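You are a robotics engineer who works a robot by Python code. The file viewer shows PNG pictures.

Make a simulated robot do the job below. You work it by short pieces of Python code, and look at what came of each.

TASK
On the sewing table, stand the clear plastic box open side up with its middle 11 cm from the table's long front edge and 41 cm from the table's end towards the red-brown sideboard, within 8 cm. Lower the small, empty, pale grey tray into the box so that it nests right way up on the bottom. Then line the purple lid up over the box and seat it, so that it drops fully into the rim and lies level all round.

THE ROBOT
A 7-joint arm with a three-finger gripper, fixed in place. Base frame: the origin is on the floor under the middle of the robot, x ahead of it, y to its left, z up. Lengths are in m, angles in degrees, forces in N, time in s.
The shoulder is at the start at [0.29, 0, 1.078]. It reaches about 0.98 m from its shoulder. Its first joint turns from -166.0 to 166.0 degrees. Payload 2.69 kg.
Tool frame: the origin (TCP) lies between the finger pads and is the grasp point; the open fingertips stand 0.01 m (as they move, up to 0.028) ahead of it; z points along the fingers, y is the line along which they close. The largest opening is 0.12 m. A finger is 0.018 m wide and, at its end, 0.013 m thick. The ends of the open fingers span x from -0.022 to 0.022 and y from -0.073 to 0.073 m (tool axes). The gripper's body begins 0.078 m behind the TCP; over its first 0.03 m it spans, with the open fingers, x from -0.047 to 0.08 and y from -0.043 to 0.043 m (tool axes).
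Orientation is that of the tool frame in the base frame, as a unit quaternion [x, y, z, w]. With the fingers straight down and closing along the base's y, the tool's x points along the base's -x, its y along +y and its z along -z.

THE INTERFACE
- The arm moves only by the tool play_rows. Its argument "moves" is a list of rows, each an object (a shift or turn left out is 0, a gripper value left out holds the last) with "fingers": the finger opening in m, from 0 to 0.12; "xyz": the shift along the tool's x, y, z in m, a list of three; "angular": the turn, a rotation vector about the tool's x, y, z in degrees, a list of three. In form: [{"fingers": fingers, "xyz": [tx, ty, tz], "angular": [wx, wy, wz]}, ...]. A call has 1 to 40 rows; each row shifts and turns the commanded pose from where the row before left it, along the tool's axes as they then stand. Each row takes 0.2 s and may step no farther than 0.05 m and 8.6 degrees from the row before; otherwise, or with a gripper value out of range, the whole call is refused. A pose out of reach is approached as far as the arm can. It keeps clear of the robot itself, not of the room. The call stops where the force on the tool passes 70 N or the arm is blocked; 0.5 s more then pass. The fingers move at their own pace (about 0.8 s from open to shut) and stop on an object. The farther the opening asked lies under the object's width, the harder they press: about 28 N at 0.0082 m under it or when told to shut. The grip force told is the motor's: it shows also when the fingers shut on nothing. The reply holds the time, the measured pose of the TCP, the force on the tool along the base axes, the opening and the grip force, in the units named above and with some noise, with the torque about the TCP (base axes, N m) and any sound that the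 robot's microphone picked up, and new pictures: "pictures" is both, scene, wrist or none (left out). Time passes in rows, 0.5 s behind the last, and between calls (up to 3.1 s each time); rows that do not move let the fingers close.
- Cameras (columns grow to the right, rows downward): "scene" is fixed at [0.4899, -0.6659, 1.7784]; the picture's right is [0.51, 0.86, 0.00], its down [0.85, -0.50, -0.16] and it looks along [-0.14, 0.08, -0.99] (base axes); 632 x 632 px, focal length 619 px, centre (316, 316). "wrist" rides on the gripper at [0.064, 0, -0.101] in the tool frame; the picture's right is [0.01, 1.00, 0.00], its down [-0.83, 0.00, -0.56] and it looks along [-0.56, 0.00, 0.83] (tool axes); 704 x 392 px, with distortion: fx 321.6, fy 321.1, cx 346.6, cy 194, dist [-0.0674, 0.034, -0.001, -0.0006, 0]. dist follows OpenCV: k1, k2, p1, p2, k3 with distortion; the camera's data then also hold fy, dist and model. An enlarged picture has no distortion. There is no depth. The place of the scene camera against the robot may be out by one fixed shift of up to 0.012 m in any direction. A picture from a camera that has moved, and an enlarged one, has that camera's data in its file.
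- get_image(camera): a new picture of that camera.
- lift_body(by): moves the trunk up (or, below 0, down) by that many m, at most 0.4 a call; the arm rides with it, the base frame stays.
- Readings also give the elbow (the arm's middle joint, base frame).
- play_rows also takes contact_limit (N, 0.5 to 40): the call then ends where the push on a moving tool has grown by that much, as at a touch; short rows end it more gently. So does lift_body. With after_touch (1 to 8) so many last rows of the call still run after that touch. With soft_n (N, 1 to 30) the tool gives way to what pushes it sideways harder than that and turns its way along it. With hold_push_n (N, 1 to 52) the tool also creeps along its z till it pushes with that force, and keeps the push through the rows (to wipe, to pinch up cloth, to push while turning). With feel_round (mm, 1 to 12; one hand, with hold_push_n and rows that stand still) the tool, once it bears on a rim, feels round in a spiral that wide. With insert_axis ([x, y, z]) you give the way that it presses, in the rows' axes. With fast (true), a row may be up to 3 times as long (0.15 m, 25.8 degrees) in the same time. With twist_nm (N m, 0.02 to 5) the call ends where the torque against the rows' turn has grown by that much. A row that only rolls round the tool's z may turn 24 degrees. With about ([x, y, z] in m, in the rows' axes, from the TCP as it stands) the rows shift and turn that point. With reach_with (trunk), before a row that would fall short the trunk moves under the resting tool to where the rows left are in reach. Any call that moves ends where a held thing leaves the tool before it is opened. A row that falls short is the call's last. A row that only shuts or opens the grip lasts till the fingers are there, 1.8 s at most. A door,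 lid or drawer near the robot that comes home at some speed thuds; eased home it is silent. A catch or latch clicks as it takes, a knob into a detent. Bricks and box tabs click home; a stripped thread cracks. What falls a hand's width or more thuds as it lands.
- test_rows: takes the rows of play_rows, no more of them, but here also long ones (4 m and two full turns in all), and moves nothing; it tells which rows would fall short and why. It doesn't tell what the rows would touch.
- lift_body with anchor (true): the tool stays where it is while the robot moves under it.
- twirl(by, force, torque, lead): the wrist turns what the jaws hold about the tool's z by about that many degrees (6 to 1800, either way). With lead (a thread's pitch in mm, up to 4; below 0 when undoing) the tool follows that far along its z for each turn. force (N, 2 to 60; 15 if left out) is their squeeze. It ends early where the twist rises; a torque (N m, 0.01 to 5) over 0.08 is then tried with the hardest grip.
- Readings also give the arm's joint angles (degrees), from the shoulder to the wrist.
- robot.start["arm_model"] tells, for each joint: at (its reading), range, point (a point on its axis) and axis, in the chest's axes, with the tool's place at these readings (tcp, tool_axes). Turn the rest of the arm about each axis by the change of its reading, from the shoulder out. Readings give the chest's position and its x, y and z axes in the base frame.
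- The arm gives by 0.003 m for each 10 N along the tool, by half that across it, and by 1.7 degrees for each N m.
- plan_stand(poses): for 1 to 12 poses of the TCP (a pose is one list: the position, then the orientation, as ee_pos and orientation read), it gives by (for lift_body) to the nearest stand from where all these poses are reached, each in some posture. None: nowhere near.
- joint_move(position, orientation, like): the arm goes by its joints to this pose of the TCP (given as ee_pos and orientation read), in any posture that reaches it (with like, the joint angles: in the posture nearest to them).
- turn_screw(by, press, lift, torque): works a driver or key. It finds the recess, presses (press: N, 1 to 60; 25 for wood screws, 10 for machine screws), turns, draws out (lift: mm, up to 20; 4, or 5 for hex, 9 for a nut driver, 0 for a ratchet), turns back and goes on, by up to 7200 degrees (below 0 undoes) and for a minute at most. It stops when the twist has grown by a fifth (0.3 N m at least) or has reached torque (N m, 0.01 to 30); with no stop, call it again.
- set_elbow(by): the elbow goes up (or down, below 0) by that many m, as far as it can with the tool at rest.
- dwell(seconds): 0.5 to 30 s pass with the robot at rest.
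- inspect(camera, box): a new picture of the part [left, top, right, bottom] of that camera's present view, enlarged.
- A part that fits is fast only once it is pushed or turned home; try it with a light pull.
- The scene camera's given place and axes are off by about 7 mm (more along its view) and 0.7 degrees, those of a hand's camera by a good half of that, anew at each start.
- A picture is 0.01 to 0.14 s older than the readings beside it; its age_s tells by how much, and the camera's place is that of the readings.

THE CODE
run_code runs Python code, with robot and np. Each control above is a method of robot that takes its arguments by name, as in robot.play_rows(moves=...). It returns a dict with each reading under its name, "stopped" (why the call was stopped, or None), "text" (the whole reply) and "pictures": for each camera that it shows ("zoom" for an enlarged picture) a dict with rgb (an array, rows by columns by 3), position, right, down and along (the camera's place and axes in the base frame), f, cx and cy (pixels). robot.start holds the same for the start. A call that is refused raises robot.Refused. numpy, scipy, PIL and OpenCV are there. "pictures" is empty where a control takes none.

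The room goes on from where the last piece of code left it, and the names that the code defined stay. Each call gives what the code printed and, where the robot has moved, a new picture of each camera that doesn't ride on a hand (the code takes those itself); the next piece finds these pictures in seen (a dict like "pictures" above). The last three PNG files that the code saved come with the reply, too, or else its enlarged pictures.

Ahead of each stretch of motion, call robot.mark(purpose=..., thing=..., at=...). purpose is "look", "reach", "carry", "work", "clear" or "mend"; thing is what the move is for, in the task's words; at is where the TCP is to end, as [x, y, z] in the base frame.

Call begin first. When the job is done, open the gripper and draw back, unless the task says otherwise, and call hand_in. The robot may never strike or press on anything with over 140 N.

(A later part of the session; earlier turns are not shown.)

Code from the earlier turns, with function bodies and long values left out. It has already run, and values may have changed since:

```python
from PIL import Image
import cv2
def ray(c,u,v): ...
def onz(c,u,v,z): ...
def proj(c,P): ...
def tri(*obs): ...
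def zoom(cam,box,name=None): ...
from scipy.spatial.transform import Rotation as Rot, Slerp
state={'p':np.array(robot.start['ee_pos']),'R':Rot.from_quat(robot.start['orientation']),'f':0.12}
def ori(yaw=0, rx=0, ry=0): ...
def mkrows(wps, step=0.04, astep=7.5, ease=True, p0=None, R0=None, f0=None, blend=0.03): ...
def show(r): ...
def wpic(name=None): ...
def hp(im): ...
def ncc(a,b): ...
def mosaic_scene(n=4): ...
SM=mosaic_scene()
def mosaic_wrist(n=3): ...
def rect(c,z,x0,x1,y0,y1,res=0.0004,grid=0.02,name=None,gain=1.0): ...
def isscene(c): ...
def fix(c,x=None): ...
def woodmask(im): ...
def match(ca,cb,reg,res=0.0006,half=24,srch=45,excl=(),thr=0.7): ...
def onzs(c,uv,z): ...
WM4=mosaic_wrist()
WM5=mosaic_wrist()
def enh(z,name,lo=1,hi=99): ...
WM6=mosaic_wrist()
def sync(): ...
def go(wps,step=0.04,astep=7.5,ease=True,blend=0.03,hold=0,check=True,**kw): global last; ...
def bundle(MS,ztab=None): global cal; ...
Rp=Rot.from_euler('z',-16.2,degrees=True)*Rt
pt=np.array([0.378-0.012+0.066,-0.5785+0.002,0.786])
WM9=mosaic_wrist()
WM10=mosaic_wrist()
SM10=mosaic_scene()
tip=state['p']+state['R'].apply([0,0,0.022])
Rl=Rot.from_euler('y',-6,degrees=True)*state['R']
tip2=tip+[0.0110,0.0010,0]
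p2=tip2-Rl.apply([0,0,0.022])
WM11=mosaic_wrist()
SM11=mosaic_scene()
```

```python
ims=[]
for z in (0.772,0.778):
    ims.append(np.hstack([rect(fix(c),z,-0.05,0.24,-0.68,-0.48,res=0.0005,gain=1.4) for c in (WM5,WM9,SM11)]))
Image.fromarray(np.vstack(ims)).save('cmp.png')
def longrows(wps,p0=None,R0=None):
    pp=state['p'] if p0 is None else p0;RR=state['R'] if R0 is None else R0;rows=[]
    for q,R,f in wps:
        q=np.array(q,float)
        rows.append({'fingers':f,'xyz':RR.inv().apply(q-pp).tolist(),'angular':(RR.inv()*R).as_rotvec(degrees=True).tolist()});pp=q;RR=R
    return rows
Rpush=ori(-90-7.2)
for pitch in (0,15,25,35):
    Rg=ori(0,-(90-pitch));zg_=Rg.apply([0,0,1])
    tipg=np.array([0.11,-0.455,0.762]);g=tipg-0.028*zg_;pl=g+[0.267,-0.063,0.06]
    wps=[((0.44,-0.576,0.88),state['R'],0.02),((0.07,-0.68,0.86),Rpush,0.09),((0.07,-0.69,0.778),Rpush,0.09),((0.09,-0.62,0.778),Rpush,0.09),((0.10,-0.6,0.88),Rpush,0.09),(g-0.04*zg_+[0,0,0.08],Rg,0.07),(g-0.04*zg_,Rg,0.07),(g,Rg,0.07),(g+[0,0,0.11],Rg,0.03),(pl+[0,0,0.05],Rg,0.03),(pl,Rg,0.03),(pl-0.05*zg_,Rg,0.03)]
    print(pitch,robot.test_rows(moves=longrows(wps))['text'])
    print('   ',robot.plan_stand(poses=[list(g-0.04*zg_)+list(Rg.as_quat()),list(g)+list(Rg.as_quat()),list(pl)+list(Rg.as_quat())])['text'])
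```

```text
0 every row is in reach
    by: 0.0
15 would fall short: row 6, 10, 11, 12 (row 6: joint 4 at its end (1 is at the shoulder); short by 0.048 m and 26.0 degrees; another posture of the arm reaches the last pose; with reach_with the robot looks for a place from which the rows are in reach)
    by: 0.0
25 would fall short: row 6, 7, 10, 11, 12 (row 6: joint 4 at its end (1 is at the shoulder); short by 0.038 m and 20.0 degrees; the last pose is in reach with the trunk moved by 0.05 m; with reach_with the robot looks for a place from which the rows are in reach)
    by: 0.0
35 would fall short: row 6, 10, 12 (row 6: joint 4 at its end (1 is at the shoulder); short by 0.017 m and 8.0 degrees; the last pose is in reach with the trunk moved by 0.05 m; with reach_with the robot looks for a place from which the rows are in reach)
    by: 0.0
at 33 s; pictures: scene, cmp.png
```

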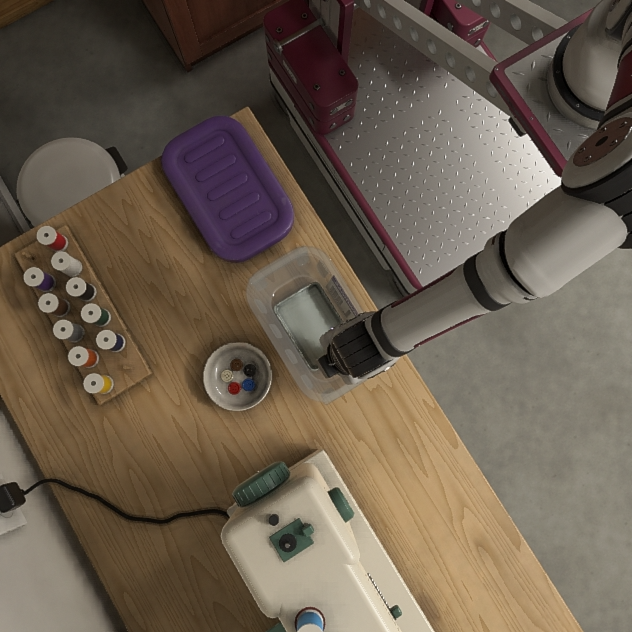

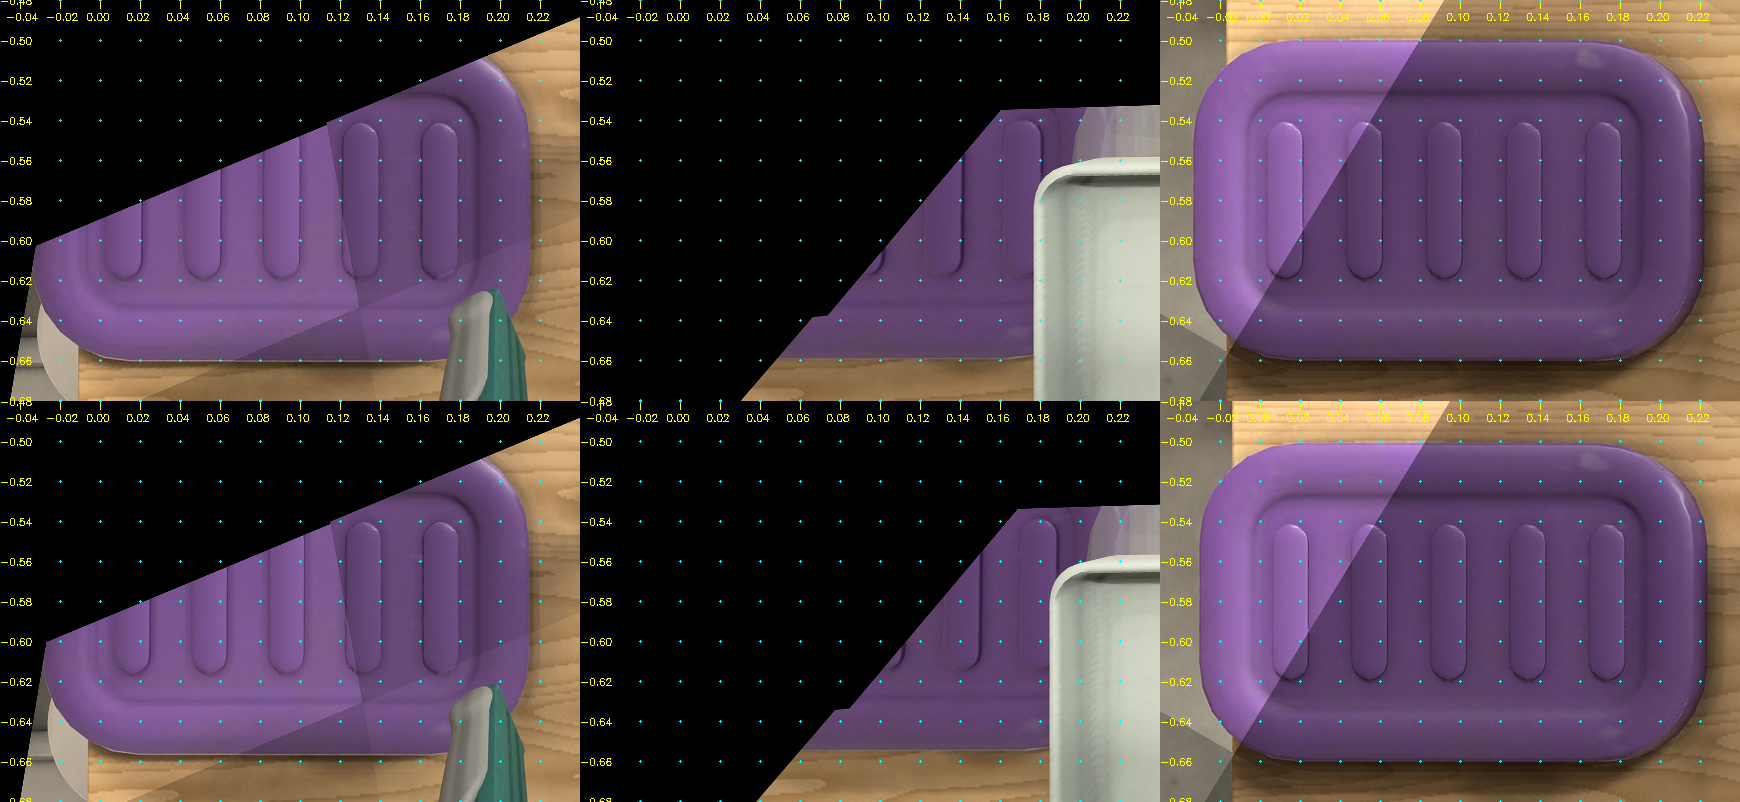

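```python
robot.mark(purpose='clear',thing='pale grey tray',at=[0.438,-0.576,0.875])
r=robot.play_rows(moves=[{'fingers':0.014}]);state['f']=0.014;show(r)
p=state['p'].copy()
go([(p+[0.001,0.002,0.03],None,0.015),(p+[-0.002,0.002,0.082],None,0.018)],step=0.03)
ps=np.array([0.074,-0.687,0.776])
robot.mark(purpose='reach',thing='purple lid',at=ps.tolist())
go([((0.40,-0.59,0.885),None,0.03),((0.20,-0.665,0.88),ori(-95,-2),0.08),((0.085,-0.687,0.845),Rpush,0.09),(ps+[0,0,0.03],Rpush,0.09)],step=0.042)
SM12=mosaic_scene();WM12=mosaic_wrist(); Image.fromarray(WM12['rgb']).save('wm12.png')
Image.fromarray(np.hstack([rect(fix(SM12),0.768,0.23,0.52,-0.68,-0.48,res=0.0004,grid=0.01,gain=1.3),rect(fix(SM12),0.772,-0.05,0.24,-0.68,-0.48,res=0.0004,gain=1.3)])).save('cmp.png')
```

```text
{'stopped': None, 'clock': 33.2, 'ee_pos': [0.4406, -0.5766, 0.7888], 'orientation': [0.705, 0.707, -0.058, 0.006], 'ft_force': [0.1, 0.8, -0.3], 'moment': [-0.02, -0.03, -0.01], 'finger_gap': 0.0141, 'gripper_force': 0.4, 'joint angles': [56.8, 56.8, -25.0, 89.5, 26.5, 35.6, -2.1]}
['mean force: [0.12, -0.16, 0.0]', "joints allow a turn about the tool's z of: [200.0, -230.0]"]
{'stopped': None, 'clock': 34.6, 'ee_pos': [0.4366, -0.5736, 0.8707], 'orientation': [0.705, 0.707, -0.057, 0.01], 'ft_force': [0.1, 0.2, -0.7], 'moment': [0.03, 0.01, -0.01], 'finger_gap': 0.0179, 'gripper_force': 0.1, 'joint angles': [55.0, 48.4, -28.2, 90.9, 23.4, 42.3, -1.0]}
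["joints allow a turn about the tool's z of: [200.0, -230.0]"]
err mm [-2.1  0.8 -0.3] deg [-0.24 -0.4   0.03] rows 5
{'stopped': None, 'clock': 37.8, 'ee_pos': [0.0726, -0.6854, 0.806], 'orientation': [0.75, 0.661, 0.0, 0.002], 'ft_force': [0.2, 0.5, 0.1], 'moment': [-0.01, -0.03, 0.02], 'finger_gap': 0.0897, 'gripper_force': 0.1, 'joint angles': [99.8, 74.7, -23.7, 42.1, 25.3, 66.5, -19.8]}
["joints allow a turn about the tool's z of: [200.0, -170.0]"]
err mm [-1.4  1.6  0. ] deg [-0.17 -0.15 -0.02] rows 12
2477.4 632.0 632.0 1264.0 1264.0
at 38 s; pictures: scene, wm12.png, cmp.png
```

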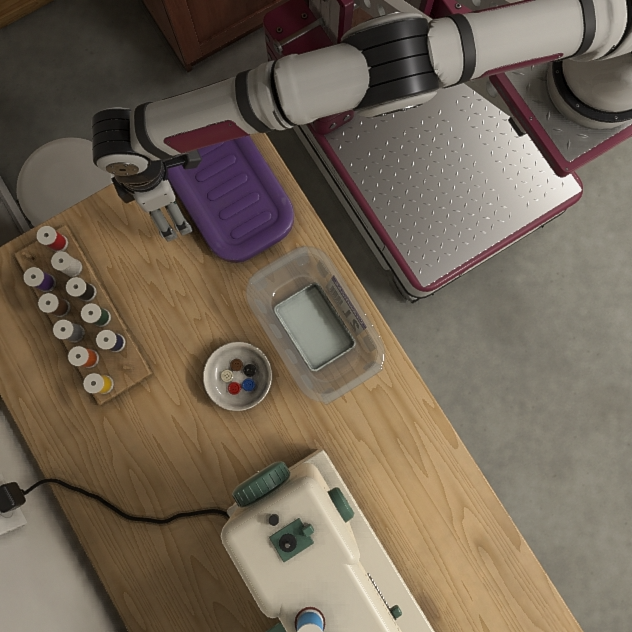

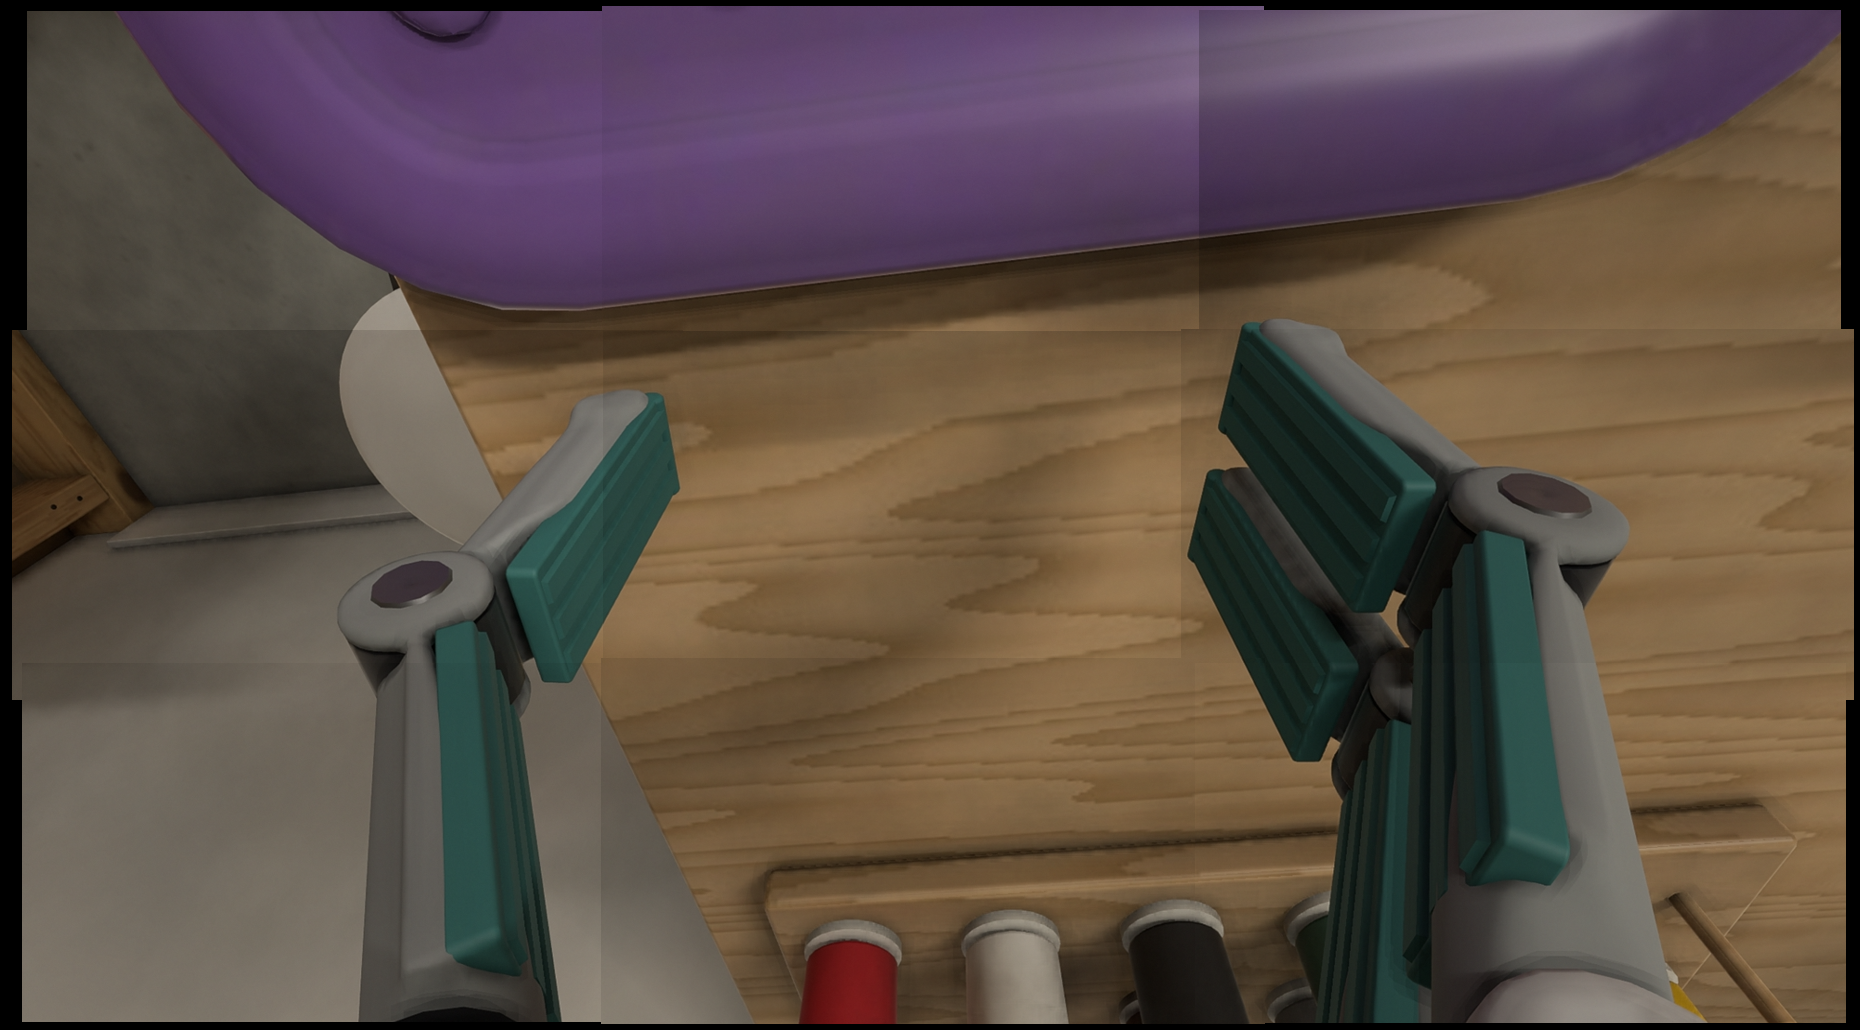

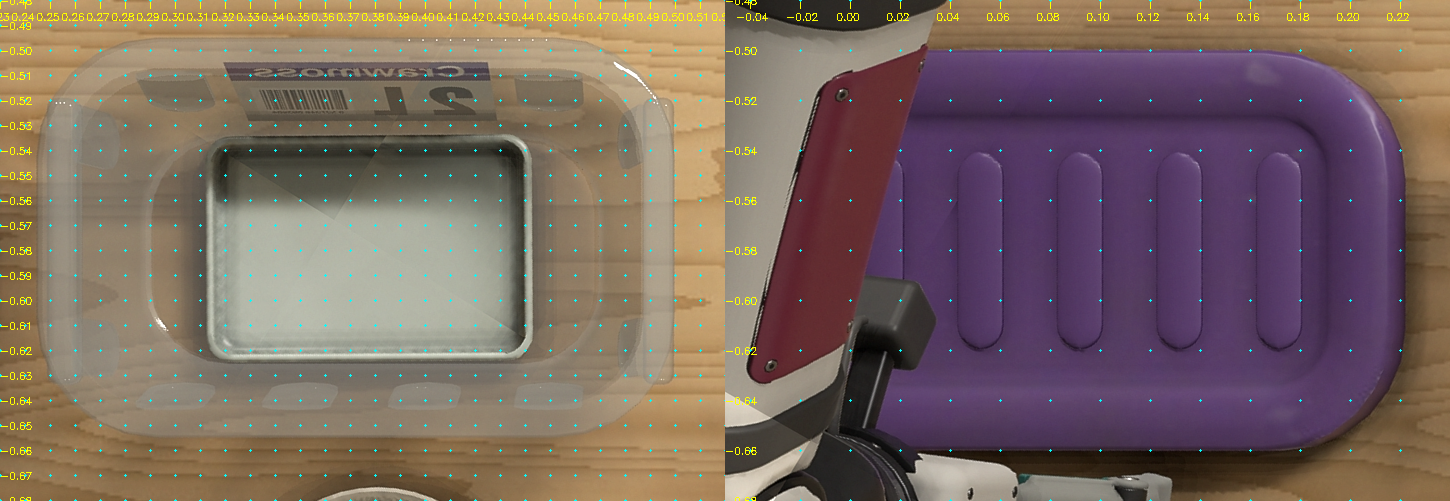

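```python
go([(ps+[0,0.001,0.010],Rpush,None),(ps+[0.001,0.006,0.0],Rpush,None)],step=0.012,blend=0.006)
robot.mark(purpose='work',thing='purple lid',at=[0.096,-0.616,0.776])
go([((0.0765,-0.675,0.776),Rpush,None),((0.087,-0.644,0.776),Rpush,None)],step=0.008,blend=0.003,contact_limit=12)
SM13=mosaic_scene();WM13=mosaic_wrist()
Image.fromarray(np.hstack([rect(fix(c),0.772,-0.05,0.27,-0.68,-0.42,res=0.0005,gain=1.3) for c in (SM13,WM13)])).save('cmp.png')
```

```text
{'stopped': None, 'clock': 39.2, 'ee_pos': [0.0733, -0.6791, 0.7737], 'orientation': [0.75, 0.661, 0.0, 0.002], 'ft_force': [-0.1, 1.0, -0.7], 'moment': [-0.01, -0.02, -0.06], 'finger_gap': 0.0897, 'gripper_force': 0.0, 'joint angles': [99.6, 76.1, -23.1, 44.6, 25.7, 62.8, -20.5]}
["joints allow a turn about the tool's z of: [200.0, -170.0]"]
err mm [-1.7  1.9 -2.3] deg [-0.17 -0.15 -0.02] rows 5
{'stopped': None, 'clock': 41.3, 'ee_pos': [0.0871, -0.6415, 0.7755], 'orientation': [0.75, 0.661, -0.001, 0.002], 'ft_force': [-0.8, -0.7, 0.2], 'moment': [0.03, -0.02, -0.01], 'finger_gap': 0.0897, 'gripper_force': 0.5, 'joint angles': [96.4, 69.0, -23.8, 61.6, 28.0, 54.4, -25.2]}
["joints allow a turn about the tool's z of: [210.0, -180.0]"]
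err mm [ 0.1  2.5 -0.5] deg [-0.25 -0.07 -0.02] rows 7
2477.4 632.0 632.0 1264.0 1264.0
at 41 s; pictures: scene, cmp.png
```

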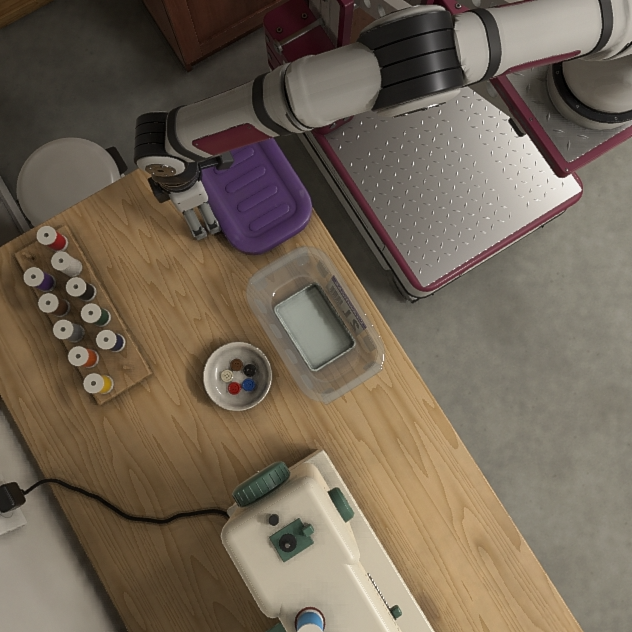

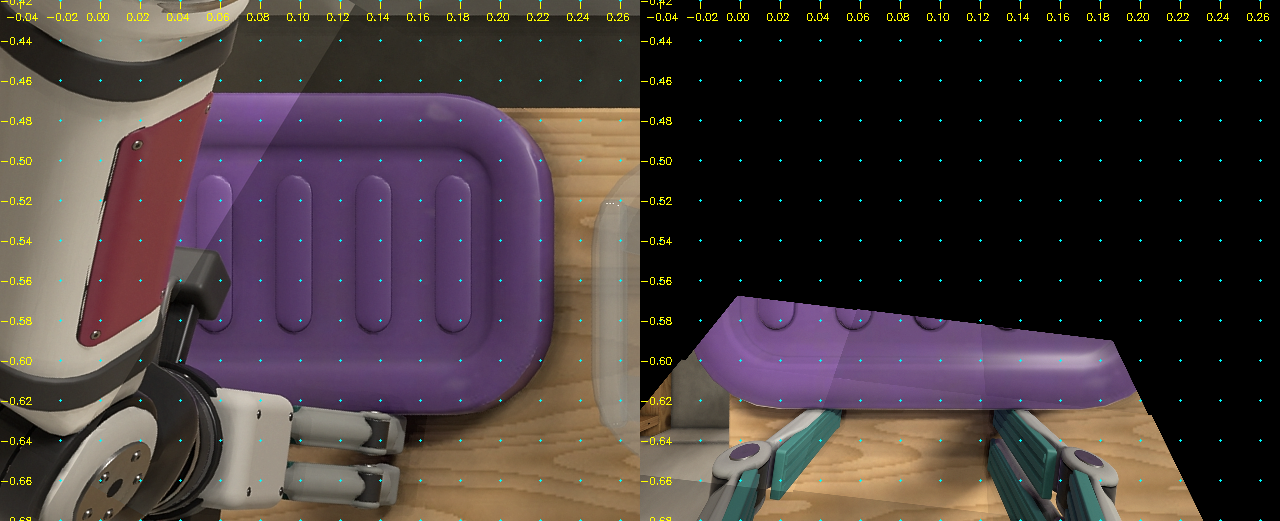

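```python
def edge_x(c,y0,y1):
    im=rect(fix(c),0.7495,-0.05,0.0,y0,y1,res=0.0002,grid=0);m=woodmask(im).mean(0);return -0.05+0.0002*np.argmax(m>0.6)
def edge_y(c,x0,x1):
    im=rect(fix(c),0.7495,x0,x1,-0.49,-0.45,res=0.0002,grid=0);m=woodmask(im).mean(1);return -0.45-0.0002*np.argmax(m>0.6)
print('end',edge_x(SM,-0.75,-0.68),edge_x(WM12,-0.71,-0.68),edge_x(WM13,-0.67,-0.645),edge_x(WM6,-0.75,-0.68),'front',edge_y(SM,0.05,0.2),edge_y(SM,0.3,0.4),edge_y(WM5,0.33,0.45),edge_y(WM4,0.35,0.38))
assert edge_x(SM,-0.75,-0.68)<-0.026
go([((0.105,-0.619,0.776),Rpush,None)],step=0.008,contact_limit=12)
SM14=mosaic_scene();WM14=mosaic_wrist()
Image.fromarray(np.hstack([rect(fix(c),0.772,-0.05,0.27,-0.68,-0.42,res=0.0005,gain=1.3) for c in (SM14,WM14)])).save('cmp.png')
```

```text
end -0.028200000000000003 -0.0296 -0.05 -0.028 front -0.4696 -0.4696 -0.47140000000000004 -0.4708
{'stopped': None, 'clock': 43.2, 'ee_pos': [0.1057, -0.6167, 0.7737], 'orientation': [0.75, 0.661, 0.0, 0.002], 'ft_force': [-0.5, -0.7, 0.8], 'moment': [-0.01, -0.02, 0.02], 'finger_gap': 0.0897, 'gripper_force': 0.0, 'joint angles': [94.3, 64.7, -23.2, 71.4, 28.4, 49.3, -26.7]}
["joints allow a turn about the tool's z of: [220.0, -190.0]"]
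err mm [ 0.7  2.3 -2.3] deg [-0.17 -0.15 -0.02] rows 6
2477.4 632.0 632.0 1264.0 1264.0
at 43 s; pictures: scene, cmp.png
```

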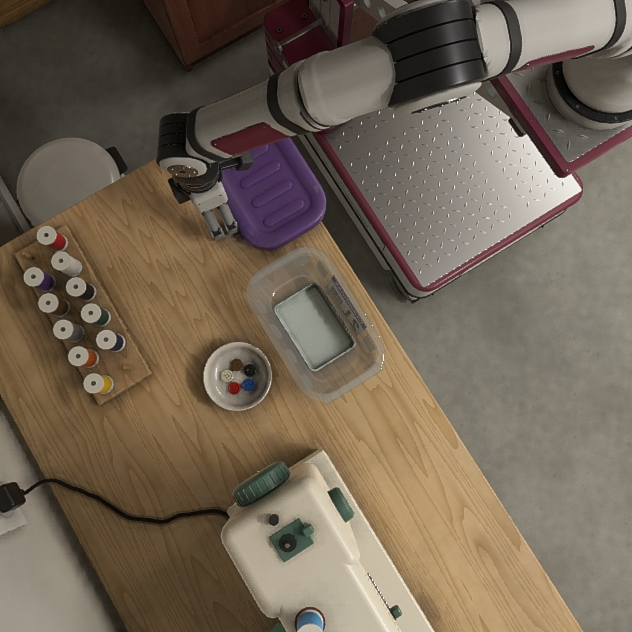

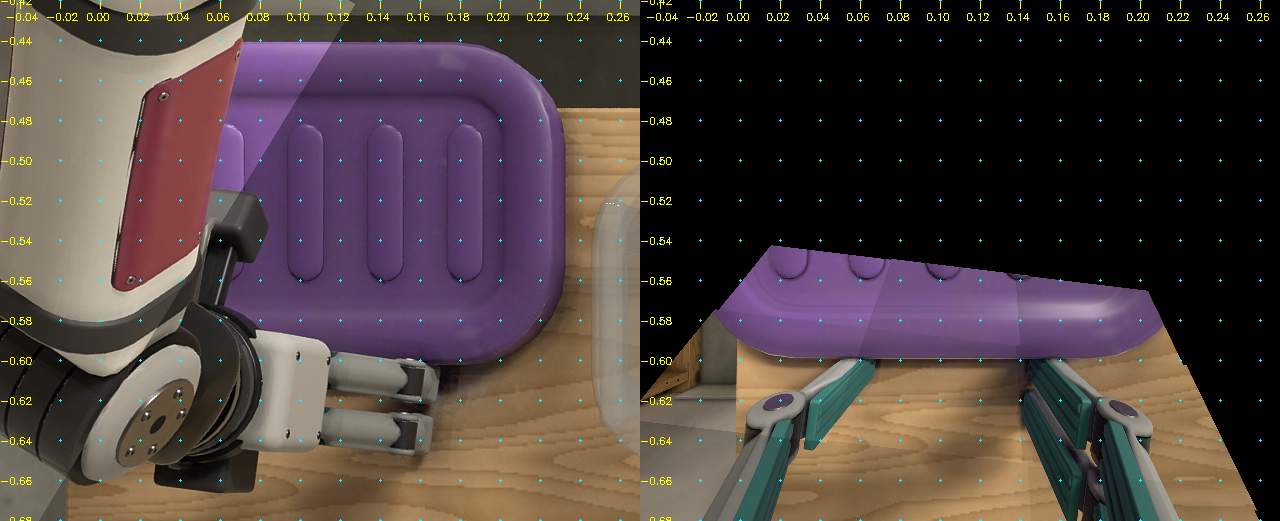

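```python
phi=4
Rg=ori(0,-(90-phi));zg_=Rg.apply([0,0,1])
tipg=np.array([0.1025,-0.4545,0.761]);g=tipg-0.027*zg_
Rq=ori(0,-(90-phi-12));zq=Rq.apply([0,0,1]);pl=np.array([0.3775,-0.511,0.85])-0.027*zq
from scipy.spatial.transform import Slerp
def mid(Ra,Rb,t): return Slerp([0,1],Rot.concatenate([Ra,Rb]))(t)
for up in (0,0.05,0.1,0.15,0.2):
    d=np.array([0,0,-up]);p0=state['p']+[0,-0.003,0]
    wps=[(p0+[0,0,max(0,0.07-up)],Rpush,0.09),(np.array((0.10,-0.50,0.88))+d,mid(Rpush,Rg,0.5),0.07),(g-0.05*zg_+[0,0,0.04]+d,mid(Rpush,Rg,0.92),0.07),(g-0.04*zg_+d,Rg,0.06),(g+d,Rg,0.06),(g+[0,0,0.11]+d,Rg,0.03),((g+pl)/2+[0,0,0.075]+d,Rg,0.03),(pl+[0,0,0.04]+d,Rq,0.03),(pl+d,Rq,0.03),(pl+[0,0.01,-0.03]+d,Rq,0.03),(pl+[0,0.05,-0.02]+d,Rq,0.03),(pl+[0,0.02,0.07]+d,ori(0,-50),0.03),(np.array([0.3775,-0.578,0.88])+d,ori(0,-10),0.03)]
    print(up,robot.test_rows(moves=longrows(wps))['text'])
print(last['text'])
```

```text
0 would fall short: row 8, 11, 12, 13 (row 8: joint 4 at its end (1 is at the shoulder); short by 0.135 m and 12.0 degrees; another posture of the arm reaches the last pose; with reach_with the robot looks for a place from which the rows are in reach)
0.05 would fall short: row 13 (row 13: joint 7 at its end (1 is at the shoulder); short by 0.047 m and 15.0 degrees; another posture of the arm reaches the last pose; with reach_with the robot looks for a place from which the rows are in reach)
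0.1 would fall short: row 13 (row 13: joint 7 at its end (1 is at the shoulder); short by 0.036 m and 12.0 degrees; another posture of the arm reaches the last pose; with reach_with the robot looks for a place from which the rows are in reach)
0.15 would fall short: row 13 (row 13: joint 7 at its end (1 is at the shoulder); short by 0.029 m and 10.0 degrees; another posture of the arm reaches the last pose; with reach_with the robot looks for a place from which the rows are in reach)
0.2 would fall short: row 13 (row 13: joint 7 at its end (1 is at the shoulder); short by 0.021 m and 7.0 degrees; another posture of the arm reaches the last pose; with reach_with the robot looks for a place from which the rows are in reach)
clock: 43.2
ee_pos: [0.1057, -0.6167, 0.7737]
orientation: [0.75, 0.661, 0.0, 0.002]
ft_force: [-0.5, -0.7, 0.8]
moment: [-0.01, -0.02, 0.02]
finger_gap: 0.0897
gripper_force: 0.0
joint angles: [94.3, 64.7, -23.2, 71.4, 28.4, 49.3, -26.7]
elbow: [0.2452, -0.3668, 1.2129]
joints allow a turn about the tool's z of: [220.0, -190.0]
trunk travel left (down, up): [-0.375, 0.21]
chest position: [0.291, -0.0018, 1.0767]
chest axes: [[1.0, 0.0, -0.0005], [0.0, 1.0, 0.0012], [0.0005, -0.0012, 1.0]]
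at 43 s; pictures: scene
```

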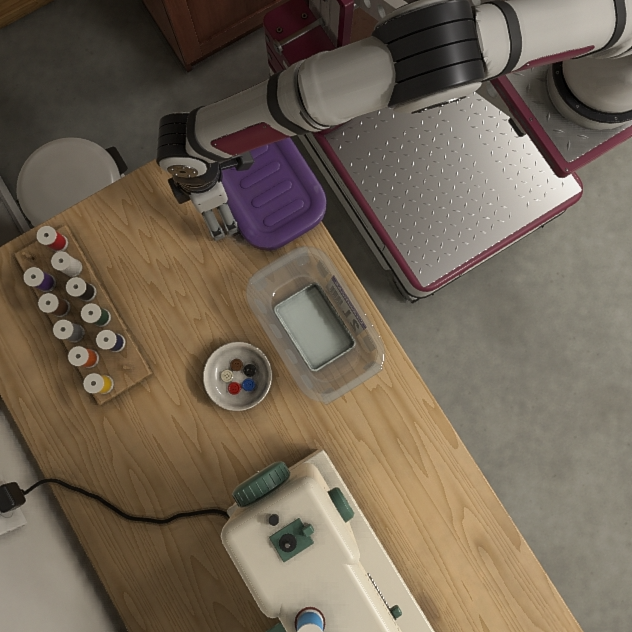

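```python
robot.mark(purpose='clear',thing='purple lid',at=[0.105,-0.623,0.89])
go([(state['p']+[0,-0.005,0.012],None,None)],step=0.02,ease=False)
r=robot.lift_body(by=0.11);last=r;show(r);print(r['chest position'],r['elbow']);sync()
for name,yaw in (('two below',0),('one below',-180)):
    Rg=ori(yaw,-(90-phi));Rq=ori(yaw,-(90-phi-12))
    wps=[(np.array((0.10,-0.50,0.88)),mid(Rpush,Rg,0.5),0.07),(g-0.05*zg_+[0,0,0.04],mid(Rpush,Rg,0.92),0.07),(g-0.04*zg_,Rg,0.06),(g,Rg,0.06),(g+[0,0,0.11],Rg,0.03),((g+pl)/2+[0,0,0.075],Rg,0.03),(pl+[0,0,0.04],Rq,0.03),(pl,Rq,0.03),(pl+[0,0.01,-0.03],Rq,0.03),(pl+[0,0.05,-0.02],Rq,0.03),(pl+[0,0.02,0.07],ori(yaw,-55),0.03),(np.array([0.3775,-0.56,0.86]),ori(yaw,-45),0.03)]
    print(name,robot.test_rows(moves=longrows(wps))['text'])
```

```text
{'stopped': None, 'clock': 44.5, 'ee_pos': [0.1041, -0.6238, 0.786], 'orientation': [0.75, 0.661, 0.0, 0.002], 'ft_force': [-0.2, 0.2, -0.5], 'moment': [0.01, -0.02, 0.01], 'finger_gap': 0.0897, 'gripper_force': 0.1, 'joint angles': [94.1, 64.2, -23.6, 70.3, 28.0, 50.9, -26.1]}
["joints allow a turn about the tool's z of: [210.0, -190.0]"]
err mm [-0.9  0.2 -2. ] deg [-0.17 -0.15 -0.02] rows 1
{'stopped': None, 'clock': 46.4, 'ee_pos': [0.106, -0.6223, 0.8942], 'orientation': [0.75, 0.661, 0.0, 0.002], 'ft_force': [0.2, -0.4, -0.6], 'moment': [0.01, 0.02, 0.0], 'finger_gap': 0.0897, 'gripper_force': 0.0, 'joint angles': [89.1, 61.2, -18.1, 75.9, 22.5, 46.3, -16.7]}
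[0.2091, -0.0007, 1.189] [0.2035, -0.3627, 1.3459]
two below every row is in reach
one below every row is in reach
at 46 s; pictures: scene
```

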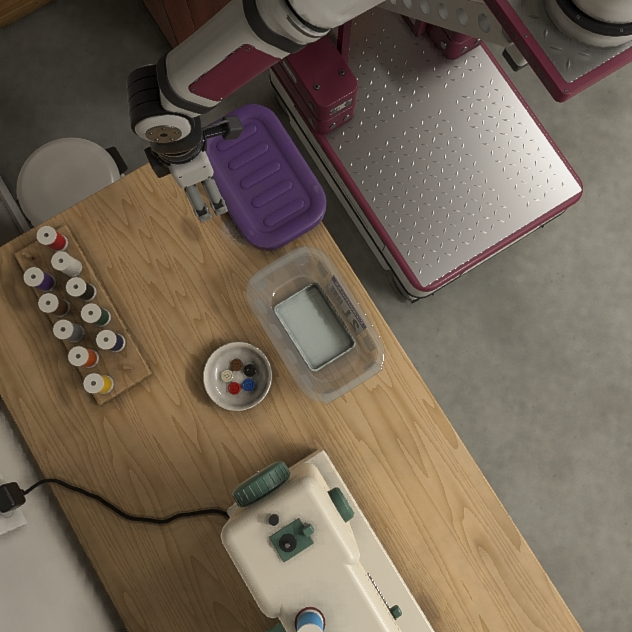

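```python
Rg=ori(0,-(90-phi));Rq=ori(0,-(90-phi-12))
robot.mark(purpose='reach',thing='purple lid',at=g.round(4).tolist())
go([((0.103,-0.49,0.89),mid(Rpush,Rg,0.5),0.07),(g-0.052*zg_+[0,0,0.045],mid(Rpush,Rg,0.92),0.06),(g-0.035*zg_,Rg,0.055)],step=0.035,astep=7)
SM15=mosaic_scene();WM15=mosaic_wrist();Image.fromarray(WM15['rgb']).save('wm15.png')
rect(fix(SM15),0.772,-0.05,0.27,-0.63,-0.38,res=0.0004,gain=1.3,name='cmp.png');
```

```text
{'stopped': None, 'clock': 51.0, 'ee_pos': [0.1024, -0.3926, 0.766], 'orientation': [0.001, 0.731, -0.682, 0.0], 'ft_force': [-0.8, -0.4, 0.9], 'moment': [0.04, 0.04, 0.02], 'finger_gap': 0.0547, 'gripper_force': 0.1, 'joint angles': [59.3, 118.0, -28.3, 118.3, 42.5, -115.2, -32.8]}
["joints allow a turn about the tool's z of: [200.0, -140.0]"]
err mm [-0.1  0.1  0.7] deg [-0.03 -0.08 -0.08] rows 19
2477.4 632.0 632.0 1264.0 1264.0
at 51 s; pictures: scene, wm15.png, cmp.png
```

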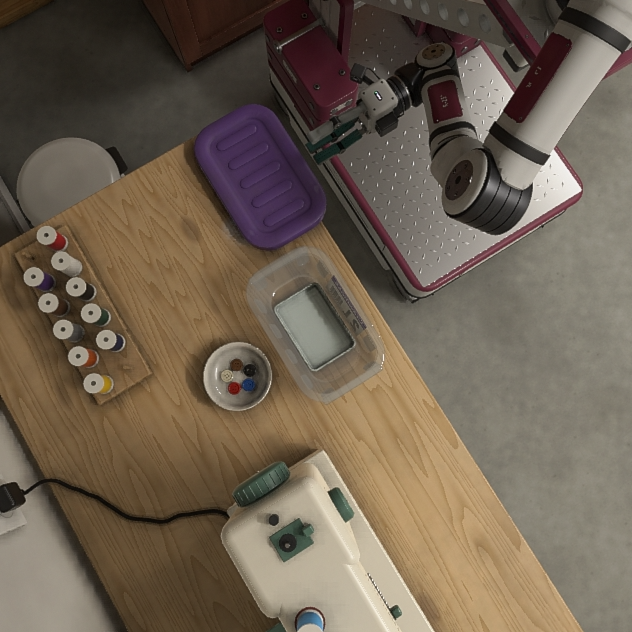

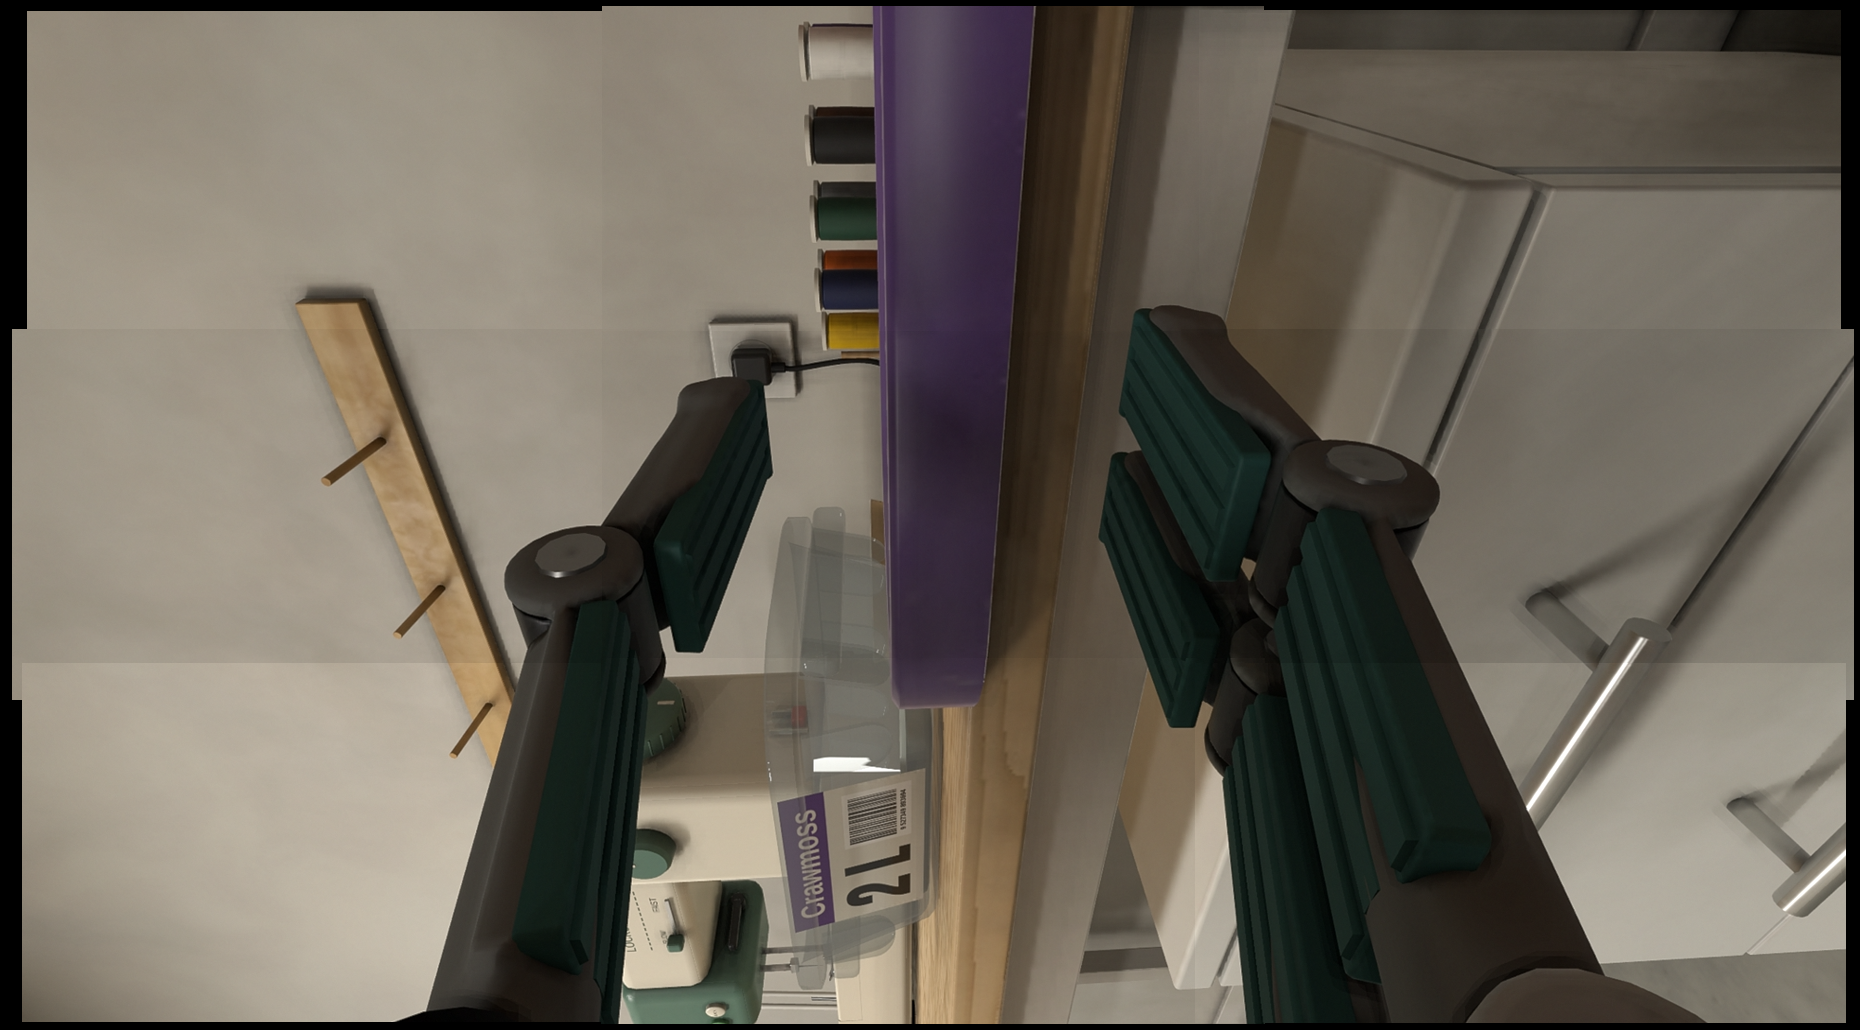

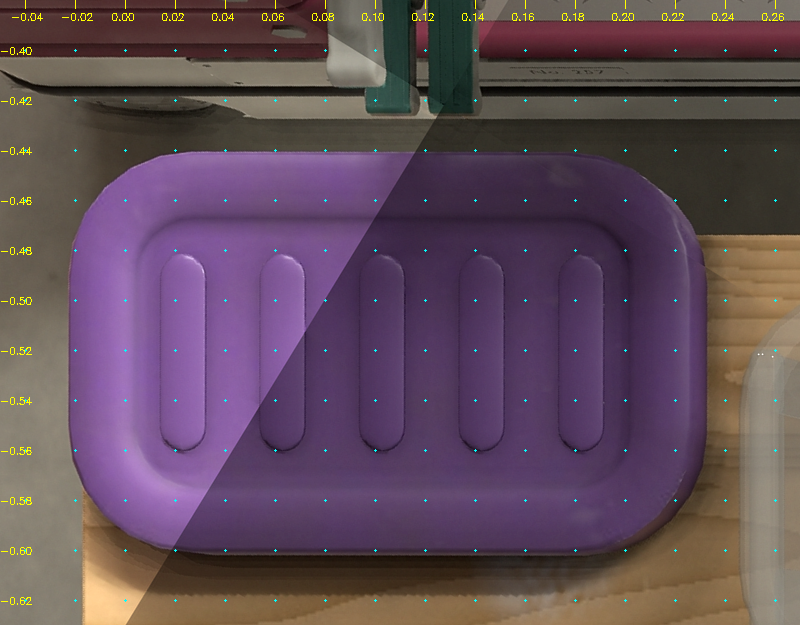

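```python
def recty(c,y,x0,x1,z0,z1,res=0.0002,grid=0.01,gain=1.0):
    xs=np.arange(x0,x1,res); zs=np.arange(z1,z0,-res)
    X,Z=np.meshgrid(xs,zs); P=np.c_[X.ravel(),np.full(X.size,y),Z.ravel()]
    uv=(proj(c,P)-0.5).astype(np.float32)
    im=cv2.remap(c['rgb'],uv[:,0].reshape(X.shape),uv[:,1].reshape(X.shape),cv2.INTER_CUBIC)
    im=np.clip(im.astype(float)*gain,0,255).astype(np.uint8)
    for gx in np.arange(np.ceil(x0/grid)*grid,x1,grid):
        u=int(round((gx-x0)/res)); cv2.putText(im,'%.2f'%gx,(u-14,12),0,0.33,(255,255,0),1)
        for gz in np.arange(np.ceil(z0/grid)*grid,z1,grid):
            cv2.circle(im,(u,int(round((z1-gz)/res))),1,(0,255,255),-1)
    for gz in np.arange(np.ceil(z0/grid)*grid,z1,grid):
        cv2.putText(im,'%.2f'%gz,(0,int(round((z1-gz)/res))+4),0,0.33,(255,255,0),1)
    return im
Image.fromarray(recty(fix(WM15),-0.441,0.04,0.25,0.725,0.795,gain=1.5)).save('a.png')
bz=zoom('wrist',[270,180,400,385]);Image.fromarray(np.rot90(cv2.resize(bz['rgb'],None,fx=2,fy=2),-1)[:,::-1]).save('b.png')
bz2=zoom('wrist',[280,255,400,325]);Image.fromarray(np.rot90(cv2.resize(bz2['rgb'],None,fx=1.5,fy=1.5),-1)[:,::-1]).save('c.png')
print(fix(WM15)['position'],last['elbow'])
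```

```text
[ 0.03631568 -0.29500686  0.77693124] [0.3616, -0.2955, 0.9771]
at 51 s; pictures: a.png, b.png, c.png
```

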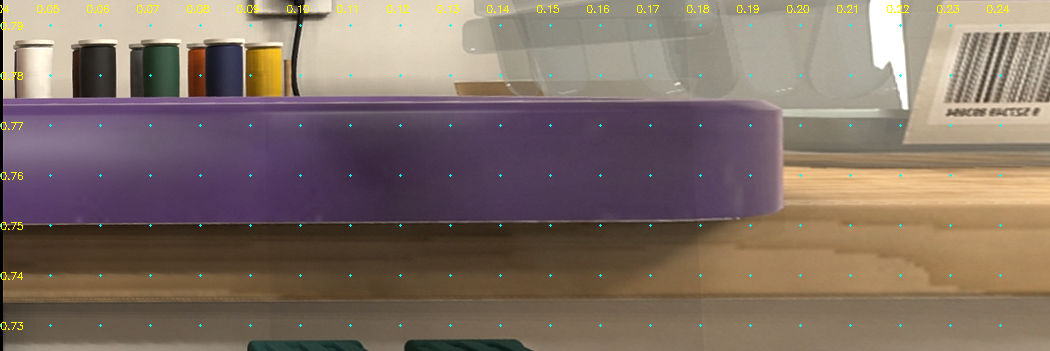

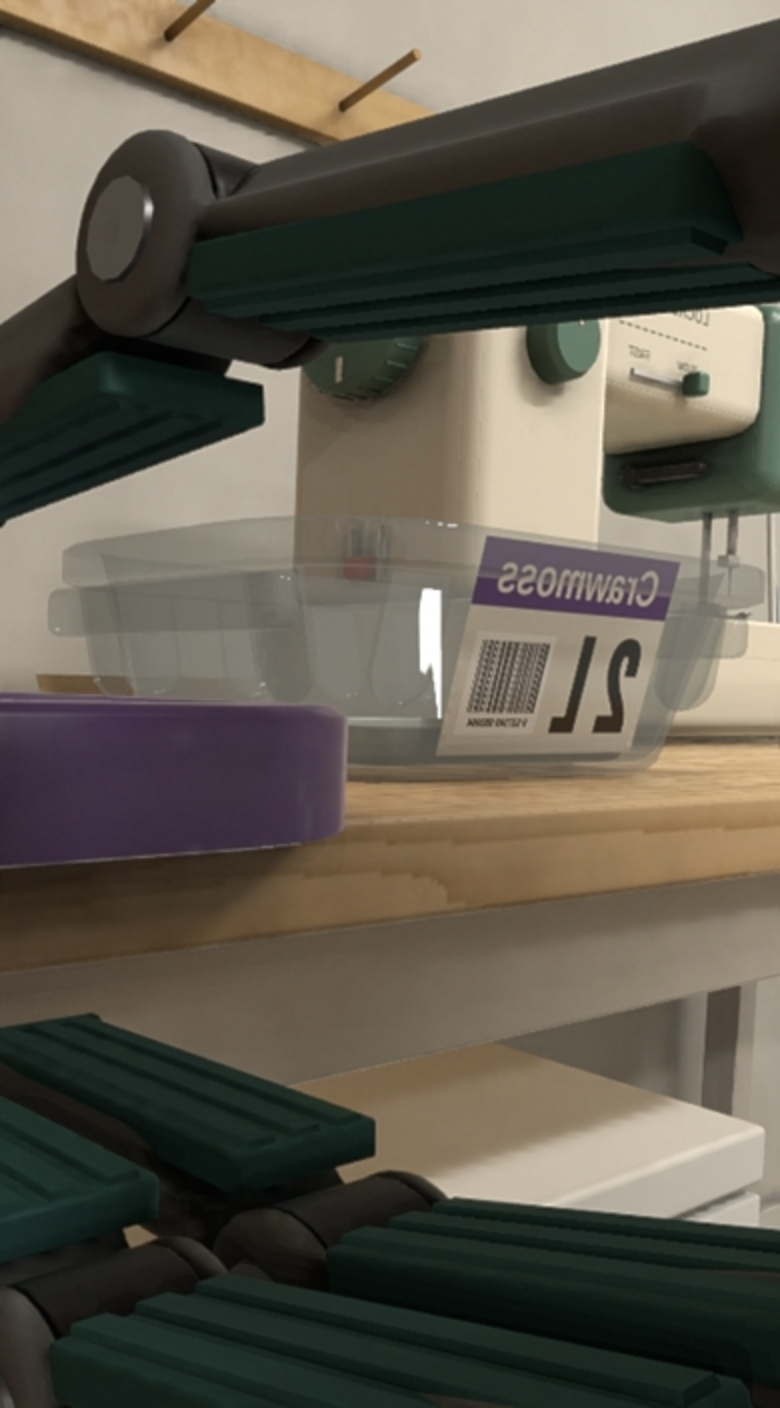

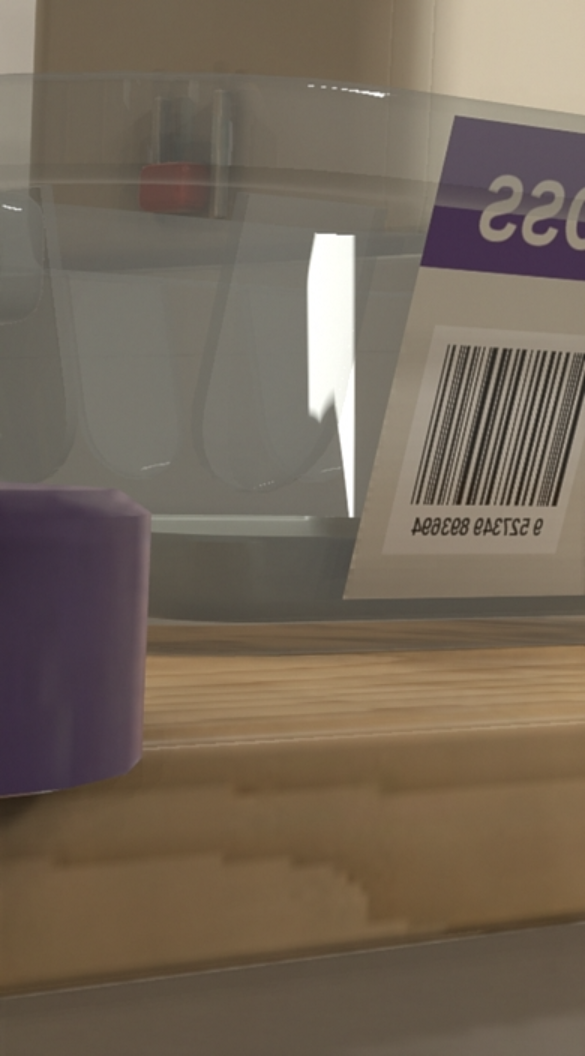

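```python
bz3=zoom('wrist',[300,275,390,360])
bz4=zoom('wrist',[290,260,408,326]);bz5=zoom('wrist',[290,305,408,371])
ims=[recty(fix(c),-0.5375,0.29,0.47,0.74,0.78,res=0.00015,grid=0.005,gain=1.6) for c in (bz4,bz5)]
ims.append(recty(fix(bz),-0.504,0.23,0.53,0.74,0.84,res=0.00025,gain=1.4))
w_=min(i.shape[1] for i in ims)
Image.fromarray(np.vstack([i[:,:w_] for i in ims])).save('a.png')
```

```text
at 51 s; pictures: a.png
```

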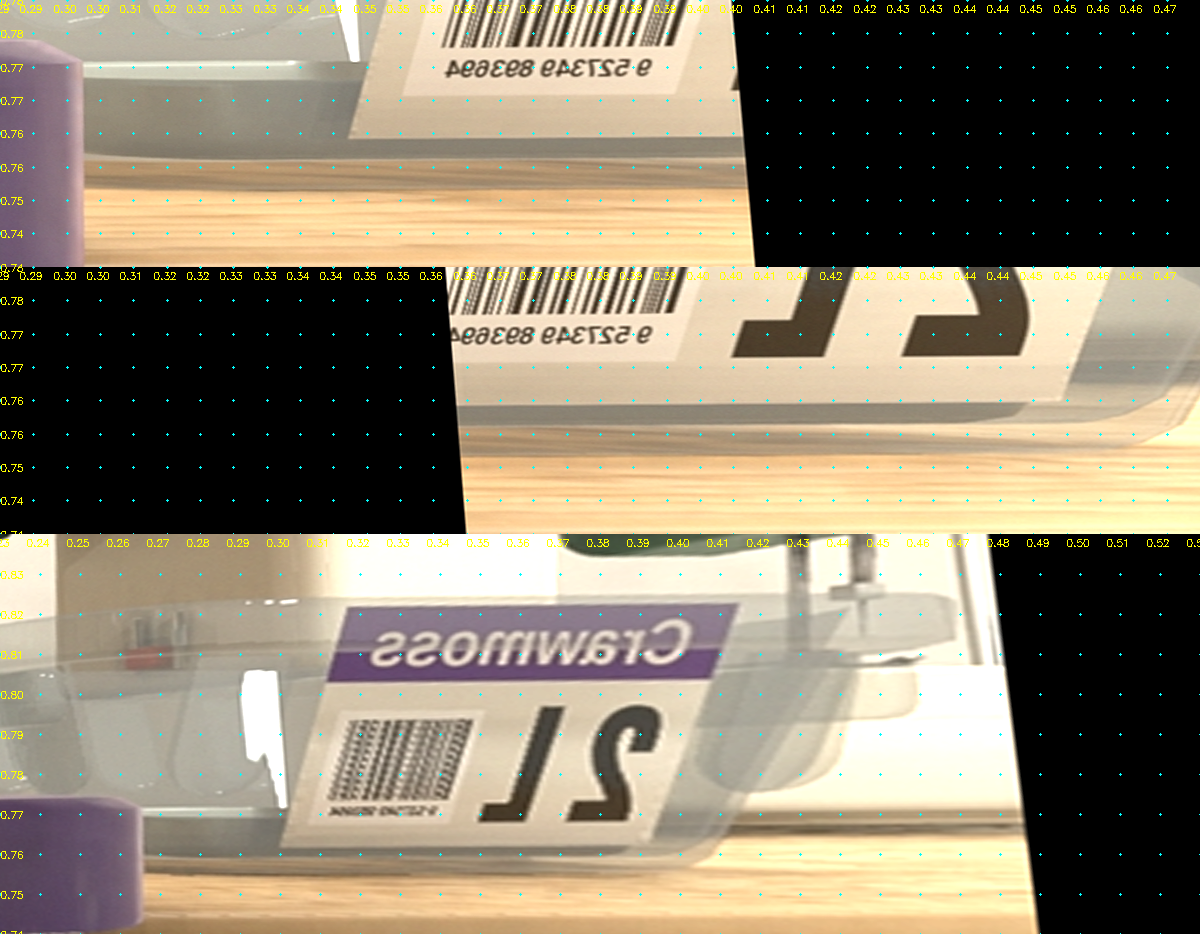

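```python
tipg=np.array([0.1025,-0.4545,0.7612]);g=tipg-0.0275*zg_
go([(g,Rg,0.042)],step=0.012,contact_limit=5)
assert not last['stopped']
r=robot.play_rows(moves=[{'fingers':0.0}]);state['f']=0.0;show(r);last=r
SM16=mosaic_scene();WM16=mosaic_wrist();Image.fromarray(WM16['rgb']).save('wm16.png')
rect(fix(SM16),0.772,-0.05,0.27,-0.63,-0.38,res=0.0004,gain=1.3,name='cmp.png');
```

```text
{'stopped': None, 'clock': 53.2, 'ee_pos': [0.1011, -0.4258, 0.7654], 'orientation': [0.001, 0.732, -0.681, 0.0], 'ft_force': [-0.4, 0.2, -0.1], 'moment': [-0.01, 0.02, -0.01], 'finger_gap': 0.0416, 'gripper_force': 0.0, 'joint angles': [58.8, 116.4, -31.2, 115.7, 40.3, -110.3, -33.8]}
["joints allow a turn about the tool's z of: [210.0, -140.0]"]
err mm [-1.4  1.3  2.3] deg [ 0.13 -0.08 -0.08] rows 5
{'stopped': None, 'clock': 53.8, 'ee_pos': [0.102, -0.4254, 0.7655], 'orientation': [0.001, 0.732, -0.681, 0.001], 'ft_force': [-0.2, -0.7, -0.7], 'moment': [0.03, -0.01, 0.01], 'finger_gap': 0.0239, 'gripper_force': 27.9, 'joint angles': [58.8, 116.3, -31.2, 115.7, 40.2, -110.1, -33.8]}
['mean force: [0.06, -0.09, 0.03]', "joints allow a turn about the tool's z of: [210.0, -140.0]"]
2477.4 632.0 632.0 1264.0 1264.0
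at 54 s; pictures: scene, wm16.png, cmp.png
```

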